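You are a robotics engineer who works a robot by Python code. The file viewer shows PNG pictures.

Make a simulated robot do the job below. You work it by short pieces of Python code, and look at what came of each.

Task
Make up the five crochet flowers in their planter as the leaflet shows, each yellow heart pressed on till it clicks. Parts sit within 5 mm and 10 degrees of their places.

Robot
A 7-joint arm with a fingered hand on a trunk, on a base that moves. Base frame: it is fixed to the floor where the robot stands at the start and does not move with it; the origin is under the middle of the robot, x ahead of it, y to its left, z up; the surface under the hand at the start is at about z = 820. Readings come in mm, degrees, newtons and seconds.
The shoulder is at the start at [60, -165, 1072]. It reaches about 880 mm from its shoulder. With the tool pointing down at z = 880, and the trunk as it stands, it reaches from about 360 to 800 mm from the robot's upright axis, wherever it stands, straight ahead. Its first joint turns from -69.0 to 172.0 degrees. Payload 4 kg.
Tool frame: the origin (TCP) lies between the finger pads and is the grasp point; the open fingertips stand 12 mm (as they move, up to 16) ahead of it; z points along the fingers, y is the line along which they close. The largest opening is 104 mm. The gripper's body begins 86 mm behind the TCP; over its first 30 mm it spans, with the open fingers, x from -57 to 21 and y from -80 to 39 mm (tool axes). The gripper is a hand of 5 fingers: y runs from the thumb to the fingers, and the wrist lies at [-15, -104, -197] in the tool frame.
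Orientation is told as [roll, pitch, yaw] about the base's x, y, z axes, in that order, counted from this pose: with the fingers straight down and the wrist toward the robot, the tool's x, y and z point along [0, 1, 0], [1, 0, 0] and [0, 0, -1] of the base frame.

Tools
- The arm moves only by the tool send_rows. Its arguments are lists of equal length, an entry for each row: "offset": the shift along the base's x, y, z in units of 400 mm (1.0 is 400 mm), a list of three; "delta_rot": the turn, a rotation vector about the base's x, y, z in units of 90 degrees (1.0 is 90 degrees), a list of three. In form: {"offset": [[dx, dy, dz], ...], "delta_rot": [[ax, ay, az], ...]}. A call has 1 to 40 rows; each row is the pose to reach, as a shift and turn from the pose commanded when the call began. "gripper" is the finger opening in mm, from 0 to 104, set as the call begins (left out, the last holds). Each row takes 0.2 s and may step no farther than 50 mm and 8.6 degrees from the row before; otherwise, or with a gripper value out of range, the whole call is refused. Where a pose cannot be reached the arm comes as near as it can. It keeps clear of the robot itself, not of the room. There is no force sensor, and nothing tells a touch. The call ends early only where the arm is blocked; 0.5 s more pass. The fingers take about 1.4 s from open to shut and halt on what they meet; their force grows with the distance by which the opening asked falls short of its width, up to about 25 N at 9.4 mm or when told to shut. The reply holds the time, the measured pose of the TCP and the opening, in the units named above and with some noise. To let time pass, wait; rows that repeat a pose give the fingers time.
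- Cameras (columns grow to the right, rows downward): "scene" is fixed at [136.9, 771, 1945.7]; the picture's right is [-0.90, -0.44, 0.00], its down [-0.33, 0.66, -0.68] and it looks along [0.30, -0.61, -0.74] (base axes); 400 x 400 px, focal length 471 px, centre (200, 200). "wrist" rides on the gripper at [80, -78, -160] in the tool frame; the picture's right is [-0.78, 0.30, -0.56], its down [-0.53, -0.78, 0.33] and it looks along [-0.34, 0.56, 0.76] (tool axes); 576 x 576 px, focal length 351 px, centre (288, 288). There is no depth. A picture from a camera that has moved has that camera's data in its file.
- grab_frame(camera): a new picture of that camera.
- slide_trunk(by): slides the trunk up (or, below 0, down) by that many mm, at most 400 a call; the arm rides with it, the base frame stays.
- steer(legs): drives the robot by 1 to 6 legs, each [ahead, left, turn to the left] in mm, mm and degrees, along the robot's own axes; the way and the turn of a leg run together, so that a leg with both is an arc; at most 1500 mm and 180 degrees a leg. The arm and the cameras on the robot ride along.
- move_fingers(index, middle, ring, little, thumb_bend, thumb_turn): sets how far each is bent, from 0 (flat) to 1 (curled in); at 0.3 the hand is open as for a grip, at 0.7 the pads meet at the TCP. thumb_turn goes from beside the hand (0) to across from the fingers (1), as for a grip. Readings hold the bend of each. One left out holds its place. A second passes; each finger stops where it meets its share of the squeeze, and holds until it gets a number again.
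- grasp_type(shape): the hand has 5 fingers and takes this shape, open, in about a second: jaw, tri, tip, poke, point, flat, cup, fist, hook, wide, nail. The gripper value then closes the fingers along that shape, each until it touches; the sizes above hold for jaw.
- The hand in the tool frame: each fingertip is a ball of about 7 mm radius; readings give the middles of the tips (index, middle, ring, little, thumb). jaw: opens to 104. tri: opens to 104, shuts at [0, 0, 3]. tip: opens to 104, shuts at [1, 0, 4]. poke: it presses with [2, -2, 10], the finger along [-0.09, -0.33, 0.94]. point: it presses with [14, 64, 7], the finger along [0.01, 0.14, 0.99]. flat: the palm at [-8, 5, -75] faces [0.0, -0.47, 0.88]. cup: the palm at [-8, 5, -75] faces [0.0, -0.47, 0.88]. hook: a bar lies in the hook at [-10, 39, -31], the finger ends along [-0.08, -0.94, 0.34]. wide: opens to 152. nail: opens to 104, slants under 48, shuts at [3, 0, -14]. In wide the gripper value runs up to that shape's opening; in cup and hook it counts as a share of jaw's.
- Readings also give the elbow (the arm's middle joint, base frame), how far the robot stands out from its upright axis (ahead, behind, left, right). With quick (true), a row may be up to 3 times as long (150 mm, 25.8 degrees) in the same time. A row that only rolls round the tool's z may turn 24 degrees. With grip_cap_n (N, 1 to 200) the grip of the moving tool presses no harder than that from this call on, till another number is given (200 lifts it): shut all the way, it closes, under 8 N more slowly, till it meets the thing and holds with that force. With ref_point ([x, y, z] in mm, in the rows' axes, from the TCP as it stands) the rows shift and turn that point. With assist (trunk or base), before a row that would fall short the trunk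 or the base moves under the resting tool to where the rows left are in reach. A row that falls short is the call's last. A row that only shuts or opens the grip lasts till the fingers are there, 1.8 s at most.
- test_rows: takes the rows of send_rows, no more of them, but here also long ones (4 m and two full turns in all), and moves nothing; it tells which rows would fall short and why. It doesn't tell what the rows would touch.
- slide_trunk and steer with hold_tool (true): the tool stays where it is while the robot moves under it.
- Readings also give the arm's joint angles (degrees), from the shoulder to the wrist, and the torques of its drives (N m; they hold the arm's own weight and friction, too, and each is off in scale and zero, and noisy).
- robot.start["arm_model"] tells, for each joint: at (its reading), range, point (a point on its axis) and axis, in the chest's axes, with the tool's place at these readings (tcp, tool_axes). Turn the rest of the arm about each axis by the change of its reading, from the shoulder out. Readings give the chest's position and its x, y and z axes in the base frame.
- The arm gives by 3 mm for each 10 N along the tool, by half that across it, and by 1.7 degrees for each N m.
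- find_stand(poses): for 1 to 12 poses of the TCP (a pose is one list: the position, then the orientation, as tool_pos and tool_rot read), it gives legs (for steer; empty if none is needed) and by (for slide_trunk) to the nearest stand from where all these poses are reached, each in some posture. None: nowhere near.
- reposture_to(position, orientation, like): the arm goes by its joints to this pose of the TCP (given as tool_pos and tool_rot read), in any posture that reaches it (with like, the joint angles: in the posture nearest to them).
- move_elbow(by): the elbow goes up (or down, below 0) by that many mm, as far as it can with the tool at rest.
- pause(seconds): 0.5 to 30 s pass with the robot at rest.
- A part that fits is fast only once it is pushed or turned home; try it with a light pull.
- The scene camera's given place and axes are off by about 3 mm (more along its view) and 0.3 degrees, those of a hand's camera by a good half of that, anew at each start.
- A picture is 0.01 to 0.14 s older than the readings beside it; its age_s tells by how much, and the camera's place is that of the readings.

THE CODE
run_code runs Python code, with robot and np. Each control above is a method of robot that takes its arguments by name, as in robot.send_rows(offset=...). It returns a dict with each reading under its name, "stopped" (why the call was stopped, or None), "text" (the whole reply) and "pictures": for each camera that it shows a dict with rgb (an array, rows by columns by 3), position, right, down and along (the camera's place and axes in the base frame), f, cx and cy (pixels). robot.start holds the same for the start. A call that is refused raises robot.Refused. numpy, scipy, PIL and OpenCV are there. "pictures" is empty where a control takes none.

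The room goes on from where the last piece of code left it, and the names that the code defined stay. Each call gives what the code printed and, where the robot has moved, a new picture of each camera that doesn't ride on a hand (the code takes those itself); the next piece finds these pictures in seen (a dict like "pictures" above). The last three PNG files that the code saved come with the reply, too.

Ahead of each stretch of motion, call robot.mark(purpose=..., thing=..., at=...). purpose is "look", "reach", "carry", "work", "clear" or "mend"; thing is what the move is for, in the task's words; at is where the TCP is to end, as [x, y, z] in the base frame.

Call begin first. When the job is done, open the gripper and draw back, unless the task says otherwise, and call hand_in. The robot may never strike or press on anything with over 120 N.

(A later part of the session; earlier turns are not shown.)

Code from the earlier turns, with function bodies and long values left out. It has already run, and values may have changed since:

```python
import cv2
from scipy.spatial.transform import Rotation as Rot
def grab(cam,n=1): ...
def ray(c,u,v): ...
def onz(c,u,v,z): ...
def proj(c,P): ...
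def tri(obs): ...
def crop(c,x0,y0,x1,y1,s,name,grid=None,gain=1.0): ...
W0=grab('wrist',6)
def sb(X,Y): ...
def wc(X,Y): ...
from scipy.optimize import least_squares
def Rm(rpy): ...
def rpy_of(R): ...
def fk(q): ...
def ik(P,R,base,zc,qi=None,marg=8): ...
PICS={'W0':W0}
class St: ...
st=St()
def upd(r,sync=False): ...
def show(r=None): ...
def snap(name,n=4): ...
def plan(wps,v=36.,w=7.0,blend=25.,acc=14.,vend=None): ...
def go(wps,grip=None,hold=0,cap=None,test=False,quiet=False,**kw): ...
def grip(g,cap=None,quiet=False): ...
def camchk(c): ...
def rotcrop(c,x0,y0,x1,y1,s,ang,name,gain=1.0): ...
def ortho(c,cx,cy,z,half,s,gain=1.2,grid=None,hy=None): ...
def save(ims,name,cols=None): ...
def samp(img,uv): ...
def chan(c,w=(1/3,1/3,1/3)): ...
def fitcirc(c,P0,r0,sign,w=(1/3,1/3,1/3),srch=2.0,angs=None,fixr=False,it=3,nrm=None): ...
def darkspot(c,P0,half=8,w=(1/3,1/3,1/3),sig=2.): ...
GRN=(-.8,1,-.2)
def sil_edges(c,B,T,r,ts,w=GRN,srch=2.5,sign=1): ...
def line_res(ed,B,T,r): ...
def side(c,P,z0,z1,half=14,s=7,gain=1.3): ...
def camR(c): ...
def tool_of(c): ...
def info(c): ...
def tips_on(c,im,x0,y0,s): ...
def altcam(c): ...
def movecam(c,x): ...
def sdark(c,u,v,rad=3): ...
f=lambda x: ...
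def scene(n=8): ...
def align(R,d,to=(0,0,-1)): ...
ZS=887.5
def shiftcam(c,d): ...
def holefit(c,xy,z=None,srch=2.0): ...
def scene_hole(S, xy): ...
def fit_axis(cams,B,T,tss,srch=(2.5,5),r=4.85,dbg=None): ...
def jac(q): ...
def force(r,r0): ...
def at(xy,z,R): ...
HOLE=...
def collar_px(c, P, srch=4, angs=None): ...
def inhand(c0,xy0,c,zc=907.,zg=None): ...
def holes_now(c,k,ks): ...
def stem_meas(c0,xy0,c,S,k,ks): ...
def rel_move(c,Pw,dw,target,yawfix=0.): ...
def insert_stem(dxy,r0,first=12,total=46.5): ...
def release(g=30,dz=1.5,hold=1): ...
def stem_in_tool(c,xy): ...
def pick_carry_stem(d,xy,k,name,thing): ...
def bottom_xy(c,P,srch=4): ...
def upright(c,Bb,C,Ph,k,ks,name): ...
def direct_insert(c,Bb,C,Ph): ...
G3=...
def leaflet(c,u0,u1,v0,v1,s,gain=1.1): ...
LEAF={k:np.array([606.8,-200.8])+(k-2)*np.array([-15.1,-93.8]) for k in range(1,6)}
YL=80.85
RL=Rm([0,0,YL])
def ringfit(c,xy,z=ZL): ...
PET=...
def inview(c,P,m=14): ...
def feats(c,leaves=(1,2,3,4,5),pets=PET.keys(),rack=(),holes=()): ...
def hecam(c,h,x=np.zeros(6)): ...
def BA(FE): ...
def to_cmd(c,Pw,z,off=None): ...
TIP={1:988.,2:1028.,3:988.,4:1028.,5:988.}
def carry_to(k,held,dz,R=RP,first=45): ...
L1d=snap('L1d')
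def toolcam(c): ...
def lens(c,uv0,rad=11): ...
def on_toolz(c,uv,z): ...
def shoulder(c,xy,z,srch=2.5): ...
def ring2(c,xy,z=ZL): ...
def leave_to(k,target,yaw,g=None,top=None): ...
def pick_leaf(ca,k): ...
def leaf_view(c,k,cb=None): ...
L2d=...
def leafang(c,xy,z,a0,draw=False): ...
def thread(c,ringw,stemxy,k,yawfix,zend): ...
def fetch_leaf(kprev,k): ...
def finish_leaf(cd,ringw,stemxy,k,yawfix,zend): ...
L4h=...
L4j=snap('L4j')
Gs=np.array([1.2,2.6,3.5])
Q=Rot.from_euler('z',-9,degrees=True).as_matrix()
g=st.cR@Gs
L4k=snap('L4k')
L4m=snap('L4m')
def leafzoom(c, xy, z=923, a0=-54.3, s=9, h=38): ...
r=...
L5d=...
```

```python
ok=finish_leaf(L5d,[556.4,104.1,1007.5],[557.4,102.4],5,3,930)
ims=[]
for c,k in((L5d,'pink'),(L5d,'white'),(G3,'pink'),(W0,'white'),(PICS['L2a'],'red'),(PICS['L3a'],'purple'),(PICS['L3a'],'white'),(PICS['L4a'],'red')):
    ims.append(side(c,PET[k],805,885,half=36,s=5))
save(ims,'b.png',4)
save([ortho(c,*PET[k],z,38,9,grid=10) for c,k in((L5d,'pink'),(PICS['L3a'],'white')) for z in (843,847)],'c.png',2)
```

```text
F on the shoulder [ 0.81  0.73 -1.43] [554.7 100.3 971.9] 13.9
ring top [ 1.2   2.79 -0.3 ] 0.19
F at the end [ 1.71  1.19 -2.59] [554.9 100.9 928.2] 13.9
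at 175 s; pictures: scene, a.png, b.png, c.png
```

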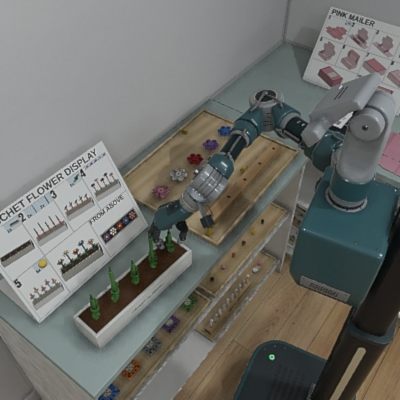

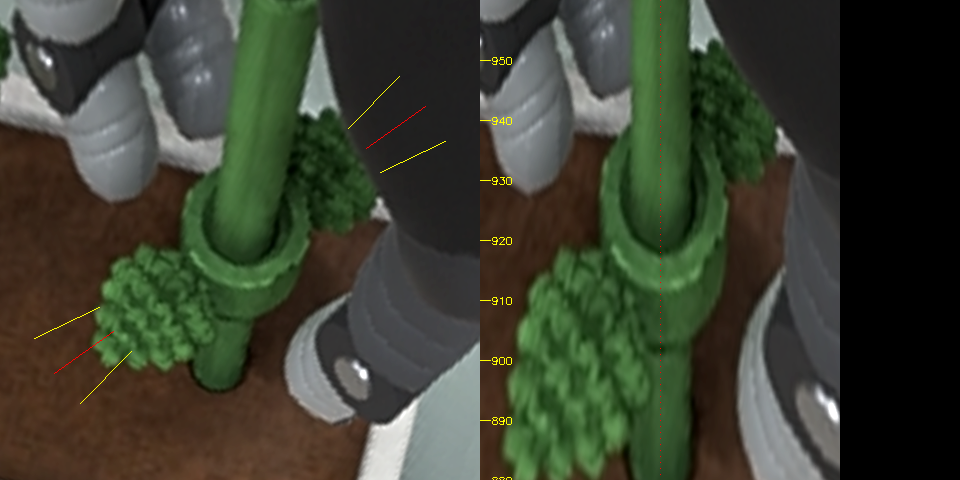

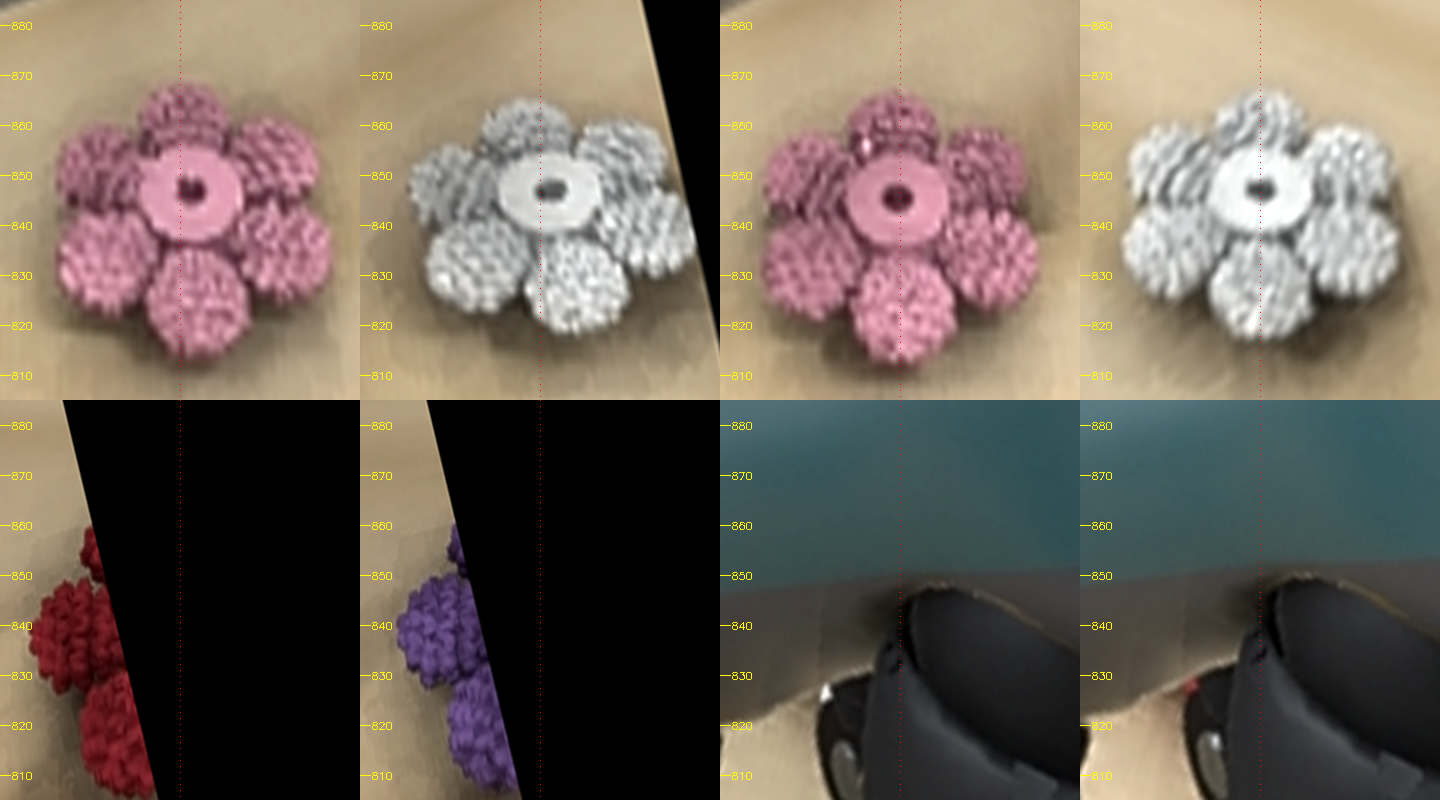

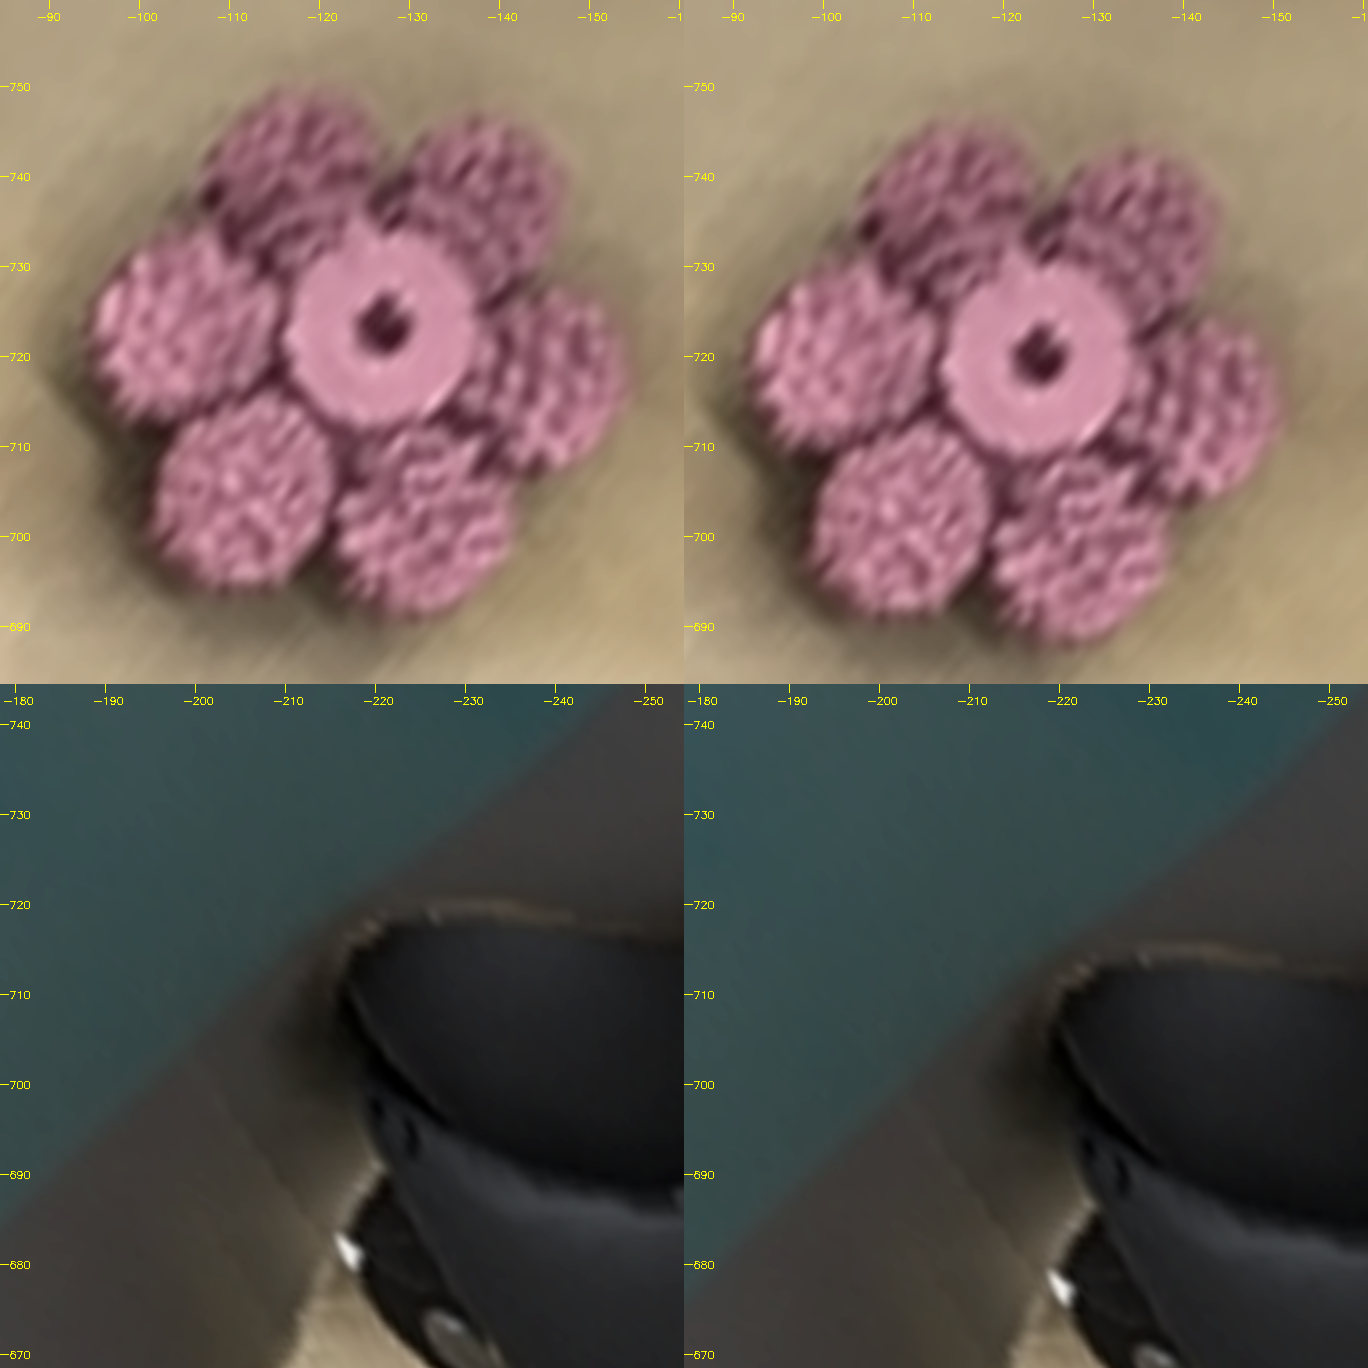

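```python
SHZ={k:TIP[k]-16 for k in TIP}
AXS={k:np.r_[HOLE[k],HOLE[k]] for k in HOLE}   # xy at the soil, xy at the shoulder
def axpts(k,a=None):
    a=AXS[k] if a is None else a
    return np.r_[a[:2],ZS],np.r_[a[2:],SHZ[k]]
def tipxy(k):
    B,T=axpts(k);return (B+(T-B)*(TIP[k]-ZS)/(SHZ[k]-ZS))[:2]
def stem_edges(c,k,d=np.zeros(3),srch=2.5,zr=None):
    B,T=axpts(k);cc=shiftcam(c,d)
    ts=np.r_[4:12:2,48:SHZ[k]-ZS-2:2] if zr is None else zr
    if not ((T-c['position'])@c['along']>30): return []
    ed=sil_edges(cc,B,T,4.95,ts,srch=srch);img=chan(c,GRN);out=[]
    byt={}
    for e in ed: byt.setdefault(e[5],[]).append(e)
    for t,es in byt.items():
        if len(es)<2: continue
        mid=(es[0][4]+es[1][4])/2;gi=img[int(mid[1]),int(mid[0])]
        r=line_res(es,B,T,0).mean()
        ok=gi>18 and abs(r-4.95)<.45
        for e in es:
            o=e[4]+(e[4]-mid)*.45
            if o.min()<0 or o.max()>=576 or img[int(o[1]),int(o[0])]>gi*.62: ok=False
        if ok: out+=[(c['position'],)+e[1:] for e in es]
    return out
def edres(ed,k,a,d,rv=np.zeros(3)):
    B,T=axpts(k,a);ax=(T-B)/np.linalg.norm(T-B)
    p=ed[0][0]+d;D=np.array([e[1] for e in ed]);D=D+np.cross(np.radians(rv),D);sd=np.array([e[2] for e in ed])
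    n=np.cross(ax,D);n/=np.linalg.norm(n,axis=1)[:,None];v=sd*(n@(p-B))
    return (v[0::2]*sd[0::2]+v[1::2]*sd[1::2])/2
def stem_BA(use,free,it=3):
    names=list(use);X={n:np.zeros(5) for n in names}
    for i in range(it):
        ED={(n,k):stem_edges(PICS[n],k,np.r_[X[n][:2],0],srch=3.2 if i==0 else 1.5) for n in names for k in use[n]};ED={a:b for a,b in ED.items() if len(b)>=6}
        def f(x):
            A=dict(AXS);A.update({k:x[4*j:4*j+4] for j,k in enumerate(free)});Y=x[4*len(free):].reshape(-1,5);r=[]
            for (n,k),ed in ED.items():
                y=Y[names.index(n)];r.append(edres(ed,k,A[k],np.r_[y[:2],0],y[2:])/.3)
            for k in free: r+=[(A[k][:2]-HOLE[k])/.4,(A[k][2:]-A[k][:2])/2.]
            return np.r_[np.concatenate(r),(Y[:,:2]/1.3).ravel(),(Y[:,2:]/.07).ravel()]
        x0=np.r_[np.concatenate([AXS[k] for k in free]) if free else [],np.concatenate([X[n] for n in names])]
        s=least_squares(f,x0,loss='soft_l1')
        for j,k in enumerate(free):AXS[k]=s.x[4*j:4*j+4]
        X=dict(zip(names,s.x[4*len(free):].reshape(-1,5)))
    cov=np.sqrt(np.diag(np.linalg.inv(s.jac.T@s.jac)))
    for j,k in enumerate(free): print('stem',k,'soil',AXS[k][:2]-HOLE[k],'tip',tipxy(k)-HOLE[k],'sd',cov[4*j+2:4*j+4])
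    for j,n in enumerate(names): print(n,X[n],'sd',cov[4*len(free)+5*j:][:2],{k:len(ED.get((n,k),[]))//2 for k in use[n]})
    print('median res',np.median(abs(s.fun))*.3)
    return X
USE={'L2d':(1,),'L2g':(1,2),'L3d':(1,2),'L3g':(1,2,3),'L4d':(1,2,3),'L4g':(1,2,3),'L4h':(1,2,3),'L4i':(2,3),'L4m':(2,3,4),'L5d':(1,2,3,4),'L5g':(1,2,3,4,5)}
XS=stem_BA(USE,[1,2,3,4,5])
save([side(shiftcam(PICS[n],np.r_[XS[n][:2],0]),tipxy(k),TIP[k]-40,TIP[k]+12,s=9,half=10) for n,k in(('L5d',1),('L5d',2),('L5d',3),('L5d',4),('L3d',1),('L3d',2),('L4h',2),('L4h',3))],'a.png')
```

```text
stem 1 soil [ 0.18 -0.68] tip [ 0.13 -0.68] sd [0.47 0.49]
stem 2 soil [0.13 0.08] tip [-0.02  0.08] sd [0.37 0.31]
stem 3 soil [ 0.16 -0.09] tip [-0.2  -0.07] sd [0.39 0.28]
stem 4 soil [-0.26  0.17] tip [0.29 0.23] sd [0.51 0.3 ]
stem 5 soil [-0.01 -0.01] tip [-0.11 -0.11] sd [2.01 0.65]
L2d [-0.02  0.15  0.01  0.    0.  ] sd [1.26 0.61] {1: 13}
L2g [-0.25 -0.36 -0.01  0.   -0.  ] sd [0.61 0.41] {1: 14, 2: 22}
L3d [ 0.38  0.27 -0.01 -0.01 -0.  ] sd [0.6  0.37] {1: 16, 2: 36}
L3g [ 1.09 -0.5  -0.02 -0.    0.01] sd [0.47 0.34] {1: 20, 2: 39, 3: 12}
L4d [-0.01 -0.33 -0.   -0.   -0.  ] sd [0.55 0.4 ] {1: 11, 2: 36, 3: 15}
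L4g [-0.58  0.23  0.01  0.01  0.01] sd [0.52 0.34] {1: 19, 2: 40, 3: 18}
L4h [-0.55  0.68 -0.    0.01  0.  ] sd [0.48 0.33] {1: 21, 2: 39, 3: 12}
L4i [-1.11  1.54  0.03  0.01  0.01] sd [0.5  0.36] {2: 39, 3: 7}
L4m [-1.54  1.27  0.02  0.    0.01] sd [0.46 0.35] {2: 36, 3: 4, 4: 20}
L5d [-0.09  0.22  0.    0.    0.  ] sd [0.58 0.43] {1: 18, 2: 33, 3: 20, 4: 35}
L5g [-0.28 -0.07 -0.    0.   -0.  ] sd [0.55 0.44] {1: 0, 2: 14, 3: 20, 4: 40, 5: 13}
median res 0.0634743476366868
at 175 s; pictures: a.png
```

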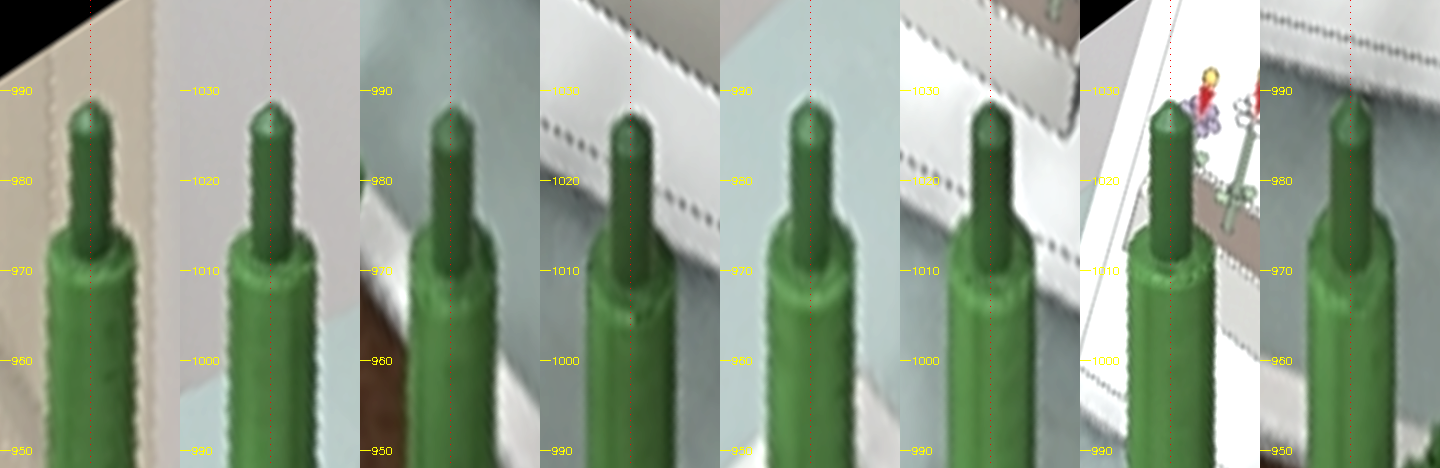

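```python
YF=50.85;RF=Rm([0,0,YF]);OFFP=np.array([0.7,1.2,0]);ZH=847.2
def hubfit(c,xy,z=ZH,half=6,w=(1/3,1/3,1/3)):
    P=darkspot(c,np.r_[xy,z],sig=2,half=half,w=w);return fitcirc(c,P,2.9,1,srch=1.2,w=w)
WCOL=dict(purple=(.3,.1,.6),red=(1,0,0),pink=(.5,.2,.3),white=(1/3,1/3,1/3),blue=(0,.3,.7))
robot.mark(purpose='reach',thing='purple petals',at=[676,-405,846])
leave_to(5,np.r_[PET['purple'],868]-RF@OFFP,YF,g=70)
P1a=snap('P1a');info(P1a);print(hubfit(P1a,PET['purple'],w=WCOL['purple']))
crop(P1a,0,0,576,576,2,'a.png',grid=50,gain=1.2)
save(ortho(P1a,*PET['purple'],845,50,9,grid=10,gain=1.4),'b.png')
```

```text
t 179.4 pos [672.8, -404.7, 867.1] rot [0.0, -0.1, 50.6] w 72.4 stopped None 
  q [70.6, 66.4, -82.4, 54.3, 126.4, -63.7, -76.1] elbow [318.4, -405.3, 1136.6] chest [110.4, 60.1, 1187.2] 
  tips [[9.4, 40.9, 3.9], [-8.3, 42.1, 4.6], [-24.3, -7.0, -54.3], [-35.5, -7.6, -61.9], [-0.1, -43.0, 2.7]] 
  tq [13.81, 5.16, 6.05, 0.45, 0.57, 0.08, 0.04]
cam-TCP [ 672.79 -404.18  867.67] [-0.01 -0.05 50.7 ] read [ 672.8 -404.7  867.1] cmd [ 675.99 -405.47  868.  ] cmd-cam [ 3.19 -1.3   0.33]
(array([ 674.03, -404.31,  847.2 ]), np.float64(3.0904521395844564), np.float64(0.06795570523512759))
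at 179 s; pictures: scene, a.png, b.png
```

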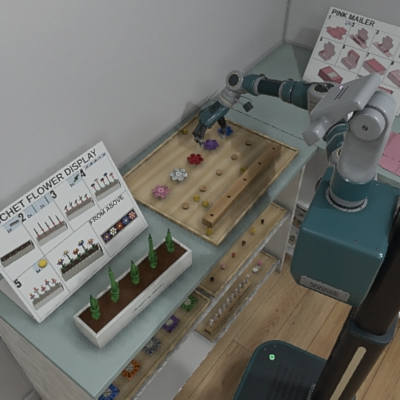

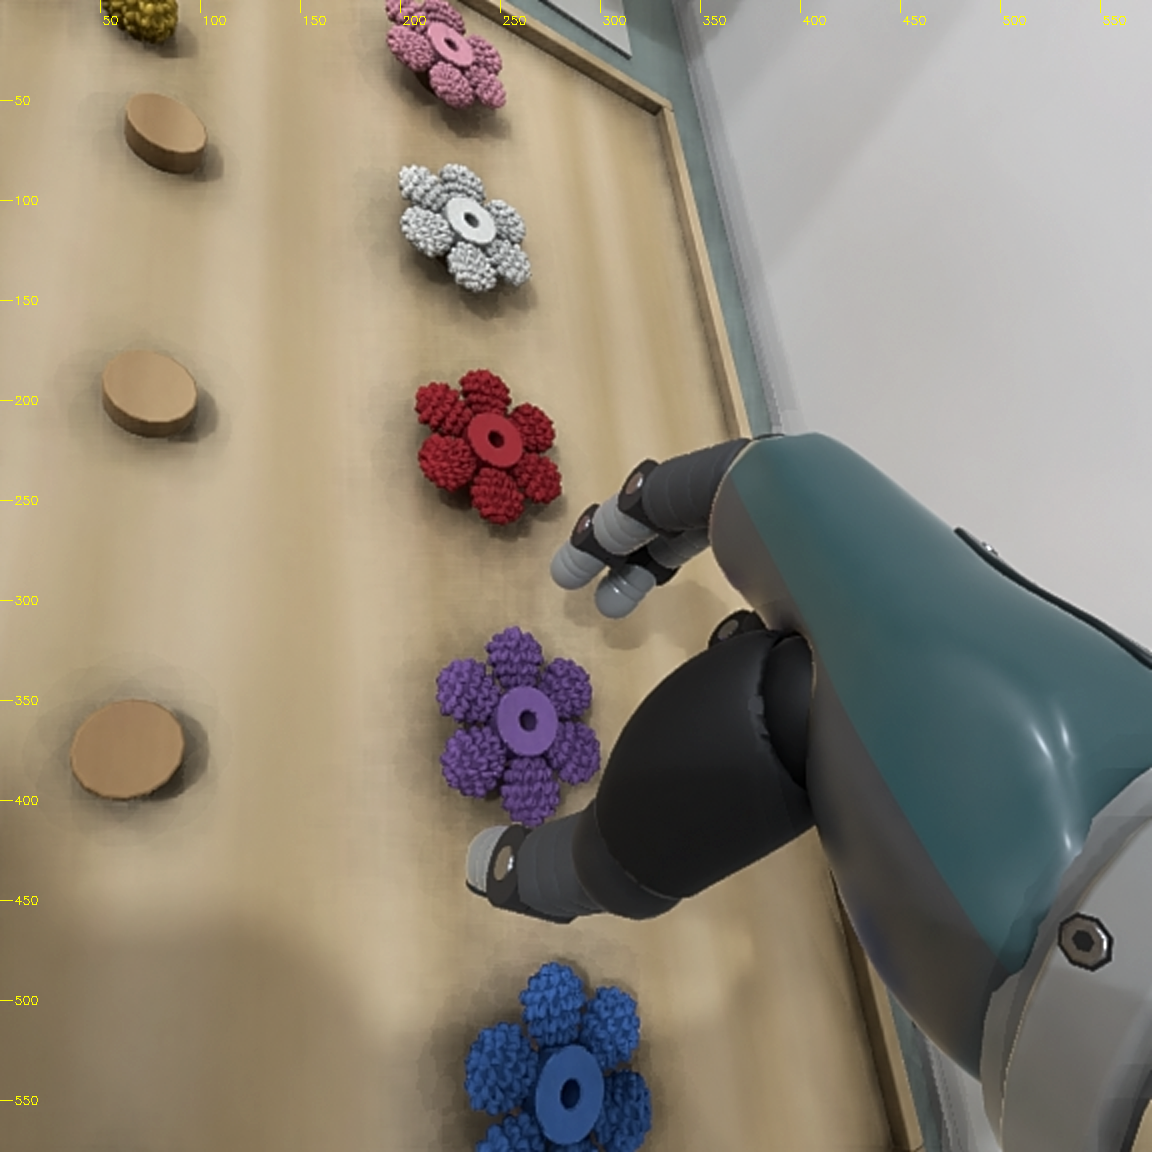

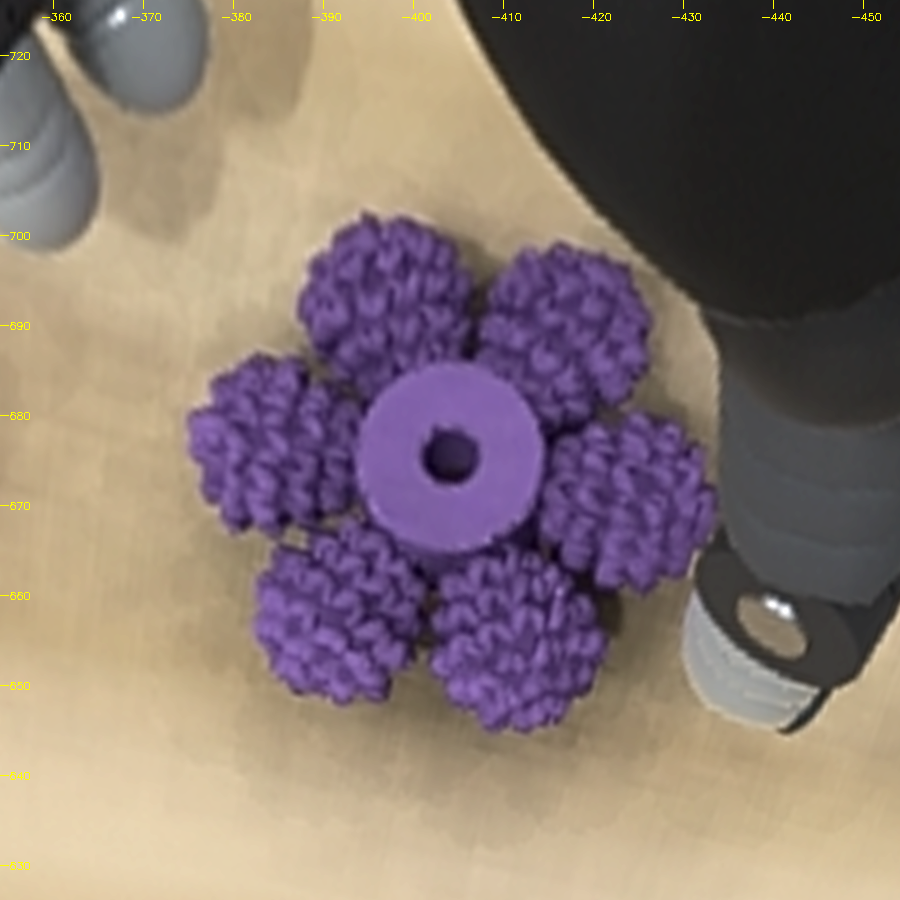

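```python
def pick_petal(ca,col,name,g=43):
    Po=hubfit(ca,PET[col],w=WCOL[col])[0];t=to_cmd(ca,Po,846.0,OFFP);t[2]=(t[2]+846.8)/2
    go([(t,None)],v=12,acc=9,vend=5,quiet=True)
    cb=snap(name+'b');info(cb);p,R=tool_of(cb);Po,r,e=hubfit(cb,PET[col],w=WCOL[col]);tl=R.T@(Po-p);print('hub in tool',tl,round(r,2),round(e,2))
    d=R[:,:2]@(tl[:2]-OFFP[:2]);d[2]=np.clip(846.0-p[2],-2,2)*.6
    if np.linalg.norm(d)>5: return cb,None
    go([(st.cp+d*.8,None)],grip=g,cap=6,hold=4,quiet=True)
    cc=snap(name+'c');info(cc);print('width',st.r['width'],st.r['fingertips'])
    p,R=tool_of(cc);Po,r,e=hubfit(cc,PET[col],w=WCOL[col]);print('hub in tool',R.T@(Po-p),round(r,2),round(e,2))
    return cb,cc
P1b,P1c=pick_petal(P1a,'purple','P1')
save([ortho(toolcam(c),0,0,-3,48,7,grid=10,gain=1.5) for c in (P1b,P1c)],'a.png')
```

```text
cam-TCP [ 674.28 -406.64  845.86] [-0.03 -0.01 50.67] read [ 674.4 -405.9  846.8] cmd [ 677.01 -406.98  846.57] cmd-cam [ 2.73 -0.34  0.71]
hub in tool [ 1.18 -0.46 -1.34] 3.12 0.08
cam-TCP [ 674.26 -406.72  845.84] [-0.03 -0.   50.68] read [ 674.4 -405.9  846.8] cmd [ 675.87 -407.76  846.63] cmd-cam [ 1.61 -1.04  0.79]
width 46.5 [[9.3, 29.0, 3.8], [-9.4, 28.3, 3.2], [-23.8, -6.5, -61.1], [-35.5, -7.9, -67.2], [0.2, -32.5, 3.5]]
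hub in tool [ 1.17 -2.76 -1.36] 3.13 0.05
at 182 s; pictures: scene, a.png
```

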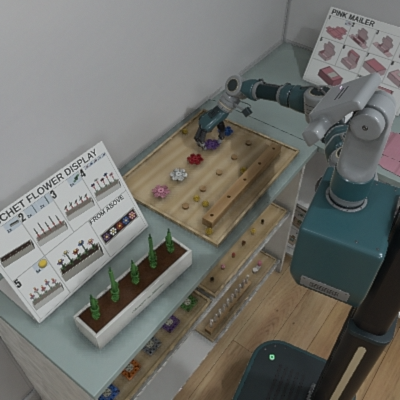

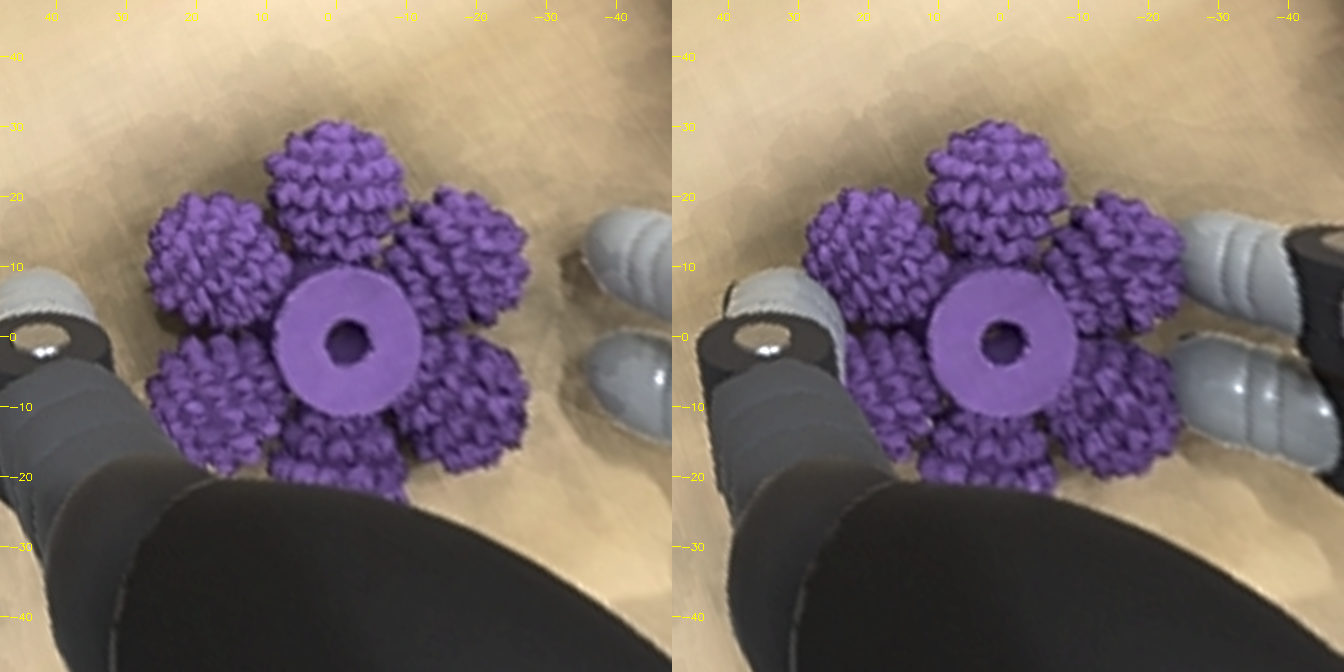

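```python
RQ=Rm([0,0,45.7])
def locate(name,ks):
    c=PICS[name];X=np.zeros(5)
    for i in range(3):
        ED={k:stem_edges(c,k,np.r_[X[:2],0],srch=3.5 if i==0 else 1.5) for k in ks};ED={a:b for a,b in ED.items() if len(b)>=6}
        f=lambda y:np.r_[np.concatenate([edres(ed,k,AXS[k],np.r_[y[:2],0],y[2:])/.3 for k,ed in ED.items()]),y[:2]/1.3,y[2:]/.07]
        s=least_squares(f,X,loss='soft_l1');X=s.x
    print('locate',X[:2],'sd',np.sqrt(np.diag(np.linalg.inv(s.jac.T@s.jac)))[:2],{k:(len(e)//2,round(float(np.median(edres(e,k,AXS[k],np.r_[X[:2],0],X[2:]))),2)) for k,e in ED.items()})
    o=shiftcam(c,np.r_[X[:2],0]);return o
def petal_view(name,k,col,hz,ks):
    c=locate(name,ks);tc=toolcam(c)
    P,r,e=hubfit(tc,[.8,2.],-hz,w=WCOL[col]);hub=P*[1,-1,-1];p,R=tool_of(c)
    print('hub in tool',hub,round(r,2),round(e,2),'world',p+R@hub,'tip',tipxy(k),'offset',tipxy(k)-(p+R@hub)[:2])
    ctr=p+R@(hub+[0,0,4.2]);im=ortho(c,ctr[0],ctr[1],ctr[2],48,7,gain=1.4)
    for a in np.radians(75.7+60*np.arange(6)):
        d=np.array([-np.sin(a),-np.cos(a)]);cv2.line(im,tuple((336+d*24*7).astype(int)),tuple((336+d*36*7).astype(int)),(255,255,0),1)
    save([im,ortho(tc,0,0,-3,48,7,grid=10,gain=1.5)],'a.png');crop(c,0,0,576,576,2,'b.png',grid=50,gain=1.2)
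    return c,hub
robot.mark(purpose='carry',thing='purple petals',at=[624,361,981])
carry_to(1,np.array([1.2,-2.7,8.2]),9,R=RQ)
P1d=snap('P1d');info(P1d)
c,hub=petal_view('P1d',1,'purple',-1.36,(1,2,3))
```

```text
t 188.0 pos [626.4, 360.7, 1004.6] rot [0.2, -0.1, 45.8] w 45.9 stopped None 
  q [94.2, -6.6, -91.9, 76.8, 69.5, -60.1, 44.5] elbow [502.3, -39.7, 1208.7] chest [112.6, 65.4, 1184.6] 
  tips [[9.3, 29.0, 3.8], [-9.4, 28.3, 3.2], [-25.0, -3.7, -65.4], [-36.8, -6.0, -69.6], [-2.0, -32.6, 2.4]] 
  tq [17.23, 1.02, 7.17, -0.07, -0.48, 0.64, -0.04]
cam-TCP [ 626.42  361.03 1004.62] [ 0.19  0.02 45.82] read [ 626.4  360.7 1004.6] cmd [ 626.04  359.89 1005.2 ] cmd-cam [-0.37 -1.13  0.58]
locate [0.05 0.05] sd [1.07 0.79] {2: (19, -0.0)}
hub in tool [ 0.98 -2.81 -1.36] 3.2 0.09 world [ 623.81  359.75 1005.98] tip [623.43 358.12] offset [-0.39 -1.62]
at 188 s; pictures: scene, a.png, b.png
```

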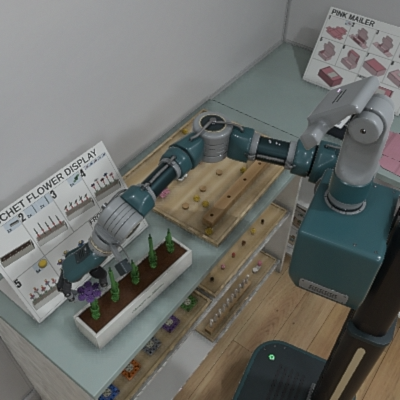

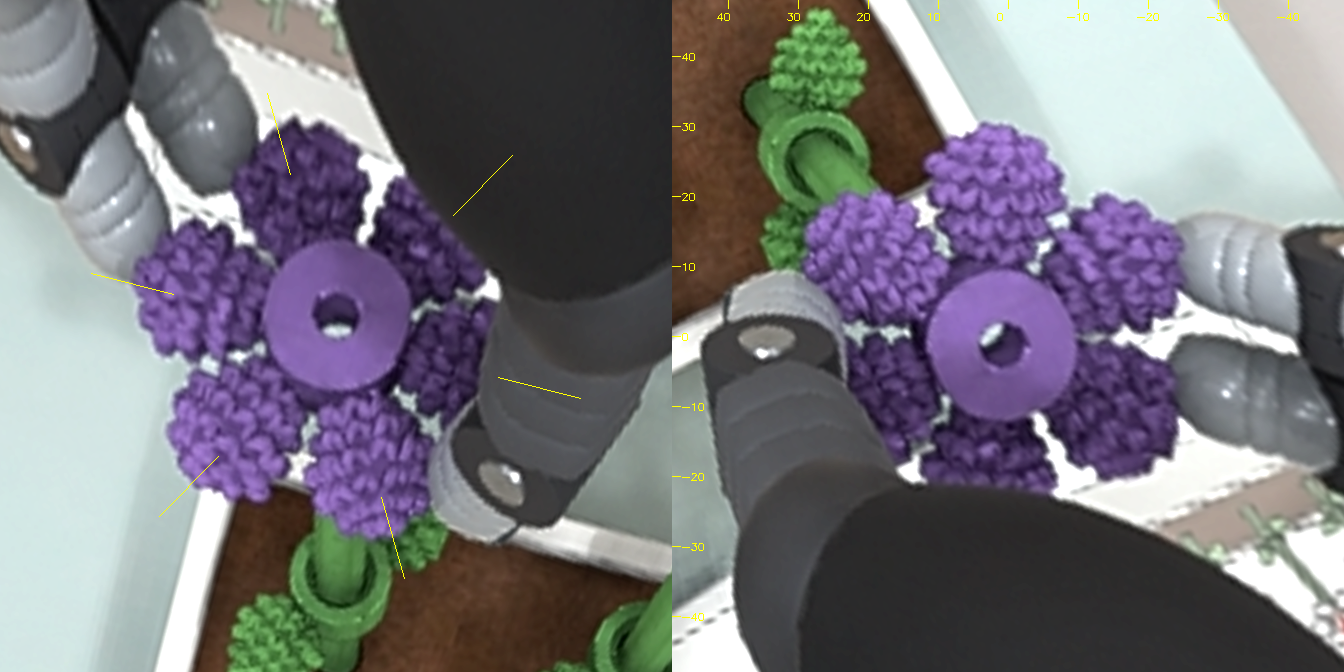

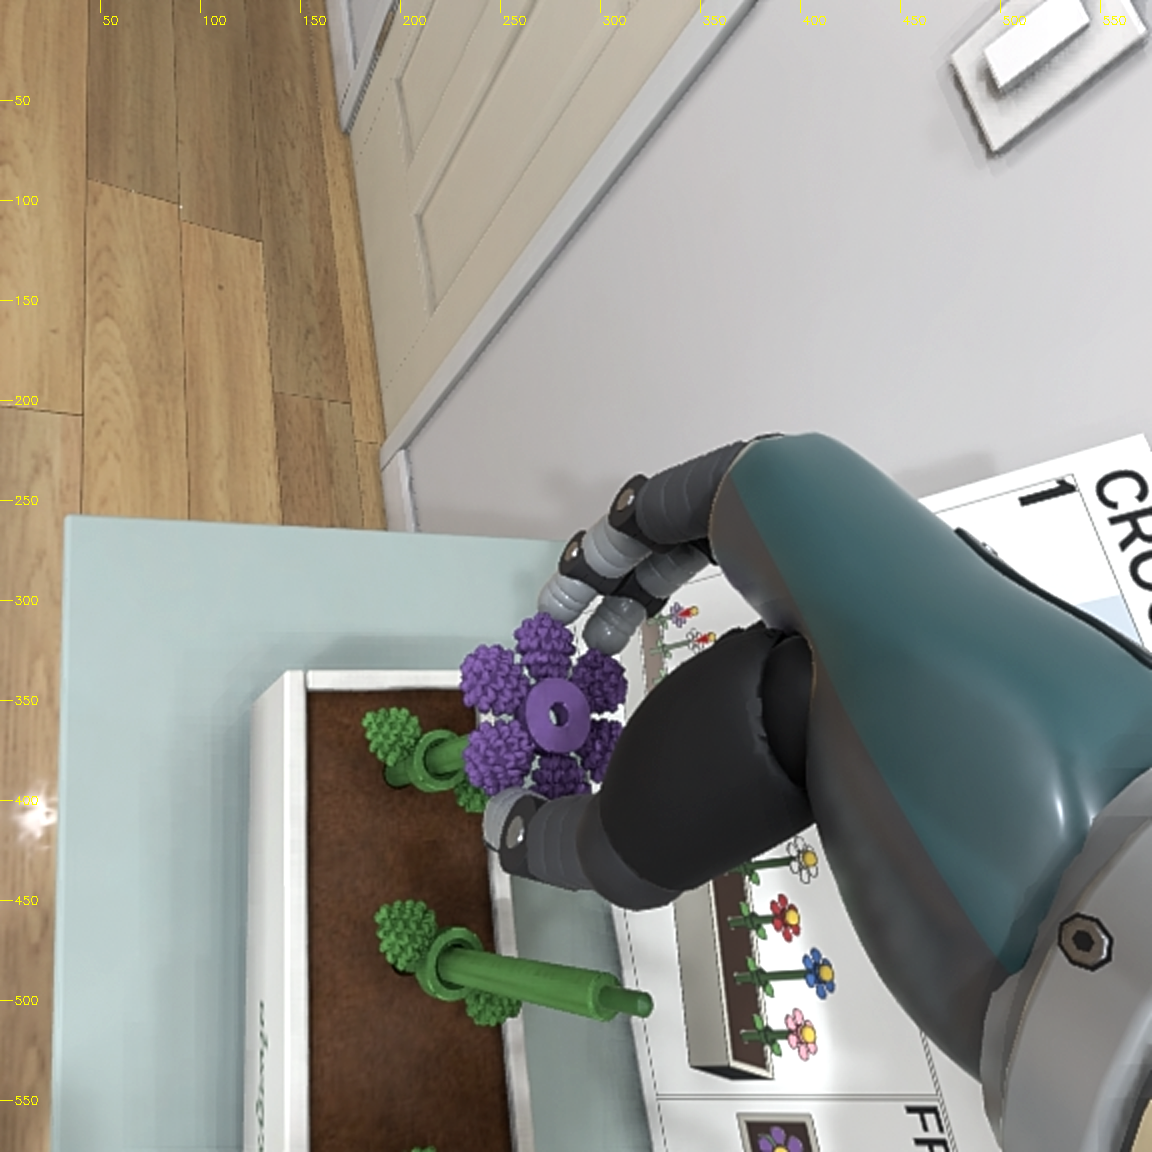

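```python
def ringtop(c,P0,srch=2.0):
    v=np.array(P0[:2])-c['position'][:2];a0=np.degrees(np.arctan2(v[1],v[0]))
    # inner rim of the ring's top face: bright face outside, dark chamfer inside; far outer rim against the background
    P,r,e=fitcirc(c,P0,10.3,-1,w=GRN,srch=srch,angs=a0+np.r_[35:100:5,-35:-100:-5],fixr=True,it=4);return P,e
def pinend(c,k,xy=None):
    P0=np.r_[tipxy(k) if xy is None else xy,TIP[k]-2.3];v=P0[:2]-c['position'][:2];a0=np.degrees(np.arctan2(v[1],v[0]))
    P,r,e=fitcirc(c,P0,2.45,-1,w=GRN,srch=1.8,angs=a0+np.r_[-90:91:9],fixr=True,it=4);return P,e,np.degrees(np.arctan2(np.linalg.norm(v),c['position'][2]-P0[2]))
for n in USE:
    c=shiftcam(PICS[n],np.r_[XS[n][:2],0]);o=[]
    for k in USE[n]:
        if inview(c,np.r_[HOLE[k],929],20):
            P,e=ringtop(c,np.r_[HOLE[k],929.]);o.append('r%d %s %.2f'%(k,P[:2]-HOLE[k],e))
        if inview(c,np.r_[HOLE[k],TIP[k]],10):
            P,e,an=pinend(c,k);o.append('p%d %s %.2f %d'%(k,P[:2]-tipxy(k),e,an))
    print(n,' | '.join(o))
c=P1d
for k in (1,2): P,e=ringtop(c,np.r_[HOLE[k],929.]);print('now ring',k,P[:2]-HOLE[k],e)
P,e,an=pinend(c,2);print('now pin',P[:2]-tipxy(2),e,an)
save([side(P1d,tipxy(1),880,1015,s=7),side(P1d,tipxy(2),900,1035,s=7),side(L2d,tipxy(1),880,1015,s=7),side(L1d,tipxy(2),900,1035,s=7),ortho(P1d,*HOLE[1],929,20,12),ortho(P1d,*HOLE[2],929,20,12)],'a.png',6)
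```

```text
L2d r1 [ 1.77 -0.47] 0.09 | p1 [ 0.54 -0.01] 0.23 30
L2g r1 [ 0.2  -0.68] 0.06 | p1 [0.33 0.47] 0.20 44 | r2 [0.87 0.41] 0.07 | p2 [ 1.1  -0.21] 0.23 49
L3d r1 [ 0.07 -1.14] 0.15 | p1 [-0.56 -0.34] 0.28 43 | r2 [0.39 0.06] 0.07 | p2 [-0.28  0.02] 0.25 42
L3g r1 [-0.87 -1.9 ] 0.15 | p1 [0.25 0.02] 0.23 56 | r2 [-0.11  0.13] 0.10 | p2 [0.13 0.06] 0.37 60 | r3 [-1.39 -0.33] 0.10 | p3 [ 0.73 -0.55] 0.18 44
L4d r1 [ 0.74 -1.35] 0.10 | p1 [0.62 0.63] 0.15 45 | r2 [0.98 0.25] 0.07 | p2 [0.57 0.16] 0.19 43 | r3 [-0.76 -0.77] 0.11 | p3 [-0.71 -0.21] 0.26 30
L4g r1 [-0.35 -1.59] 0.17 | p1 [1.95 1.16] 0.22 59 | r2 [ 0.1  -0.19] 0.11 | p2 [1.52 0.65] 0.31 61 | r3 [-1.19 -0.83] 0.06 | p3 [ 0.01 -0.3 ] 0.21 44
L4h r1 [-0.04 -1.51] 0.11 | r2 [0.18 0.02] 0.07 | p2 [2.49 0.36] 0.16 57 | r3 [-0.99 -0.54] 0.09 | p3 [ 0.38 -0.08] 0.16 40
L4i r2 [ 0.15 -0.25] 0.10 | p2 [-0.2 -0.1] 0.15 52 | r3 [-1.02 -0.59] 0.05 | p3 [-0.92 -0.  ] 0.16 36
L4m r2 [0.92 0.21] 0.05 | p2 [0.81 0.08] 0.09 43 | r3 [-0.15 -0.88] 0.07 | p3 [-0.09 -0.15] 0.26 30 | r4 [-0.05  0.13] 0.13 | p4 [-0.3   0.19] 0.23 50
L5d r1 [-0.45 -1.85] 0.14 | p1 [0.57 0.91] 0.25 57 | r2 [ 0.52 -0.3 ] 0.07 | p2 [0.6 0.4] 0.25 57 | r3 [-1.42 -1.39] 0.06 | p3 [ 0.01 -0.8 ] 0.25 43 | r4 [-1.04 -0.41] 0.06 | p4 [-1.41 -0.19] 0.14 42
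L5g r2 [ 0.01 -0.31] 0.20 | r3 [-1.6 -1.4] 0.14 | p3 [1.09 0.62] 0.26 59 | r4 [-1.34 -0.43] 0.07 | p4 [0.64 0.32] 0.28 64 | r5 [-1.07 -0.34] 0.13 | p5 [-0.16  0.59] 0.41 47
now ring 1 [-0.05 -0.56] 0.05729261806953985
now ring 2 [0.52 0.22] 0.0994448993491357
now pin [-0.1  -0.04] 0.10474415618785526 39.0516746858965
at 188 s; pictures: none, as the robot has not moved
```

```python
def petal_on(c,k,dxy,hub,col,name,yawfix=0.):
    p,R=tool_of(c);hw=p+R@hub;zb=hw[2]-9.6       # underside of the hub
    P1,R1=rel_move(c,hw,None,hw+[dxy[0],dxy[1],TIP[k]+3-zb],yawfix)
    go([(P1,R1),(P1+[0,0,-10],R1)],v=6,acc=5,vend=3,blend=2,quiet=True)
    ce=snap(name+'e',2);F=force(st.r,c['rd']);P,r,e=hubfit(toolcam(ce),hub[:2]*[1,-1],-hub[2],w=WCOL[col]);print('F',F,'hub',P*[1,-1,-1],round(r,2),st.r['width']);info(ce)
    return ce
P1e=petal_on(P1d,1,[-.45,-1.2],hub,'purple','P1')
save([crop(c,220,300,330,410,6,'a.png',grid=10,gain=1.6) for c in (P1d,P1e)],'a.png')
```

```text
F [ 0.43  0.51 -0.61] hub [ 0.83 -2.74 -1.36] 3.11 45.9
cam-TCP [624.26 359.01 989.16] [ 0.2  -0.11 45.87] read [624.8 356.4 989.9] cmd [625.59 358.69 989.82] cmd-cam [ 1.33 -0.31  0.65]
at 189 s; pictures: scene, a.png
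```

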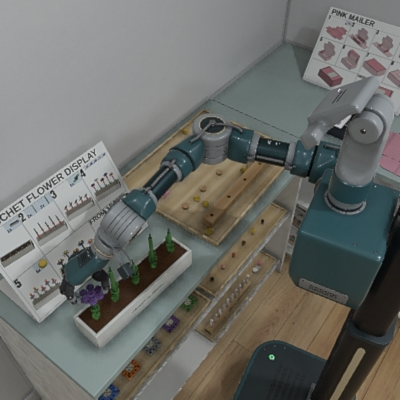

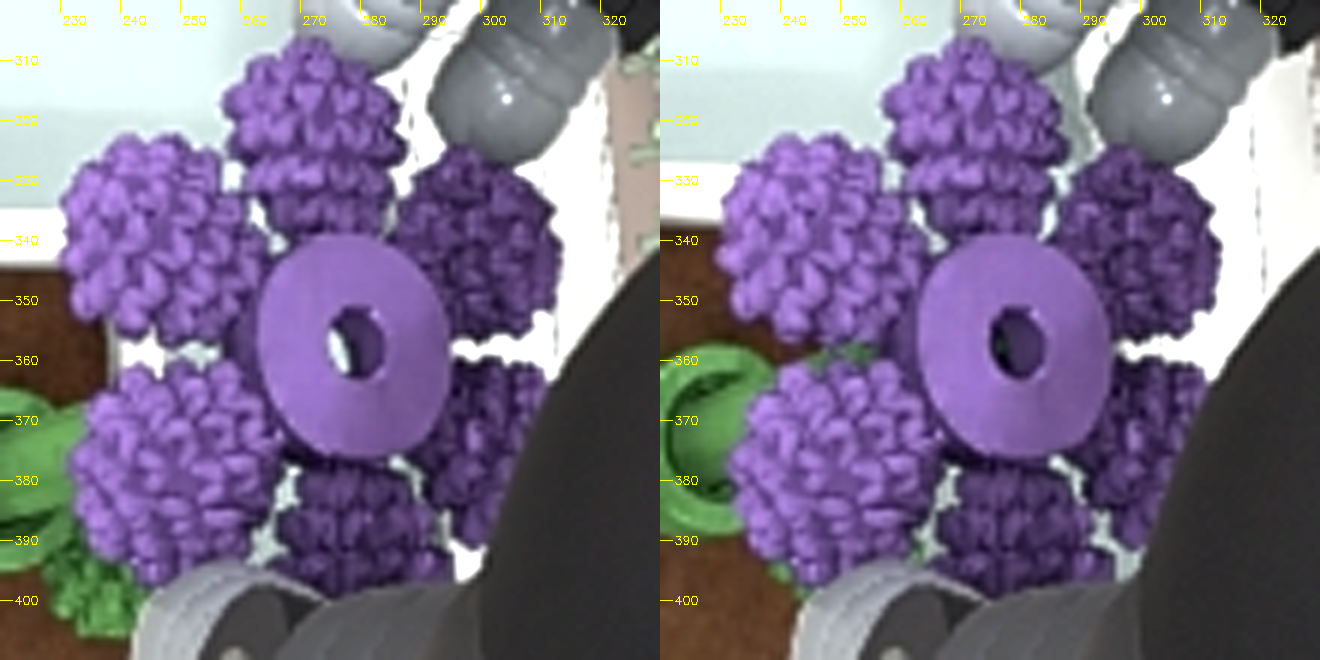

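```python
def petal_seat(ce,k,hub,col,name,dz=9.0):
    go([(st.cp+[0,0,-dz],None)],v=4,acc=4,quiet=True)
    cf=snap(name+'f',2);info(cf);print('F',force(st.r,ce['rd']),st.r['width'])
    robot.mark(purpose='clear',thing=col+' petals',at=np.r_[HOLE[k],1058].round().tolist())
    release(68,dz=0,hold=2)
    cg=snap(name+'g');info(cg);im=ortho(cg,*tipxy(k),TIP[k]-10.5,48,7,gain=1.4)
    for a in np.radians(75.7+60*np.arange(6)):
        d=np.array([-np.sin(a),-np.cos(a)]);cv2.line(im,tuple((336+d*24*7).astype(int)),tuple((336+d*36*7).astype(int)),(255,255,0),1)
    save([crop(cf,220,300,330,410,6,'a.png',grid=10,gain=1.6),im],'a.png');return cg
P1g=petal_seat(P1e,1,hub,'purple','P1')
```

```text
cam-TCP [624.37 358.54 980.55] [ 0.12 -0.09 45.88] read [624.5 357.9 981.4] cmd [625.59 358.69 980.82] cmd-cam [1.22 0.16 0.27]
F [-0.25 -0.52  0.27] 45.9
cam-TCP [624.31 358.34 980.71] [ 0.14 -0.08 45.88] read [624.4 357.8 981.5] cmd [625.59 358.69 980.82] cmd-cam [1.29 0.36 0.1 ]
at 192 s; pictures: scene, a.png
```

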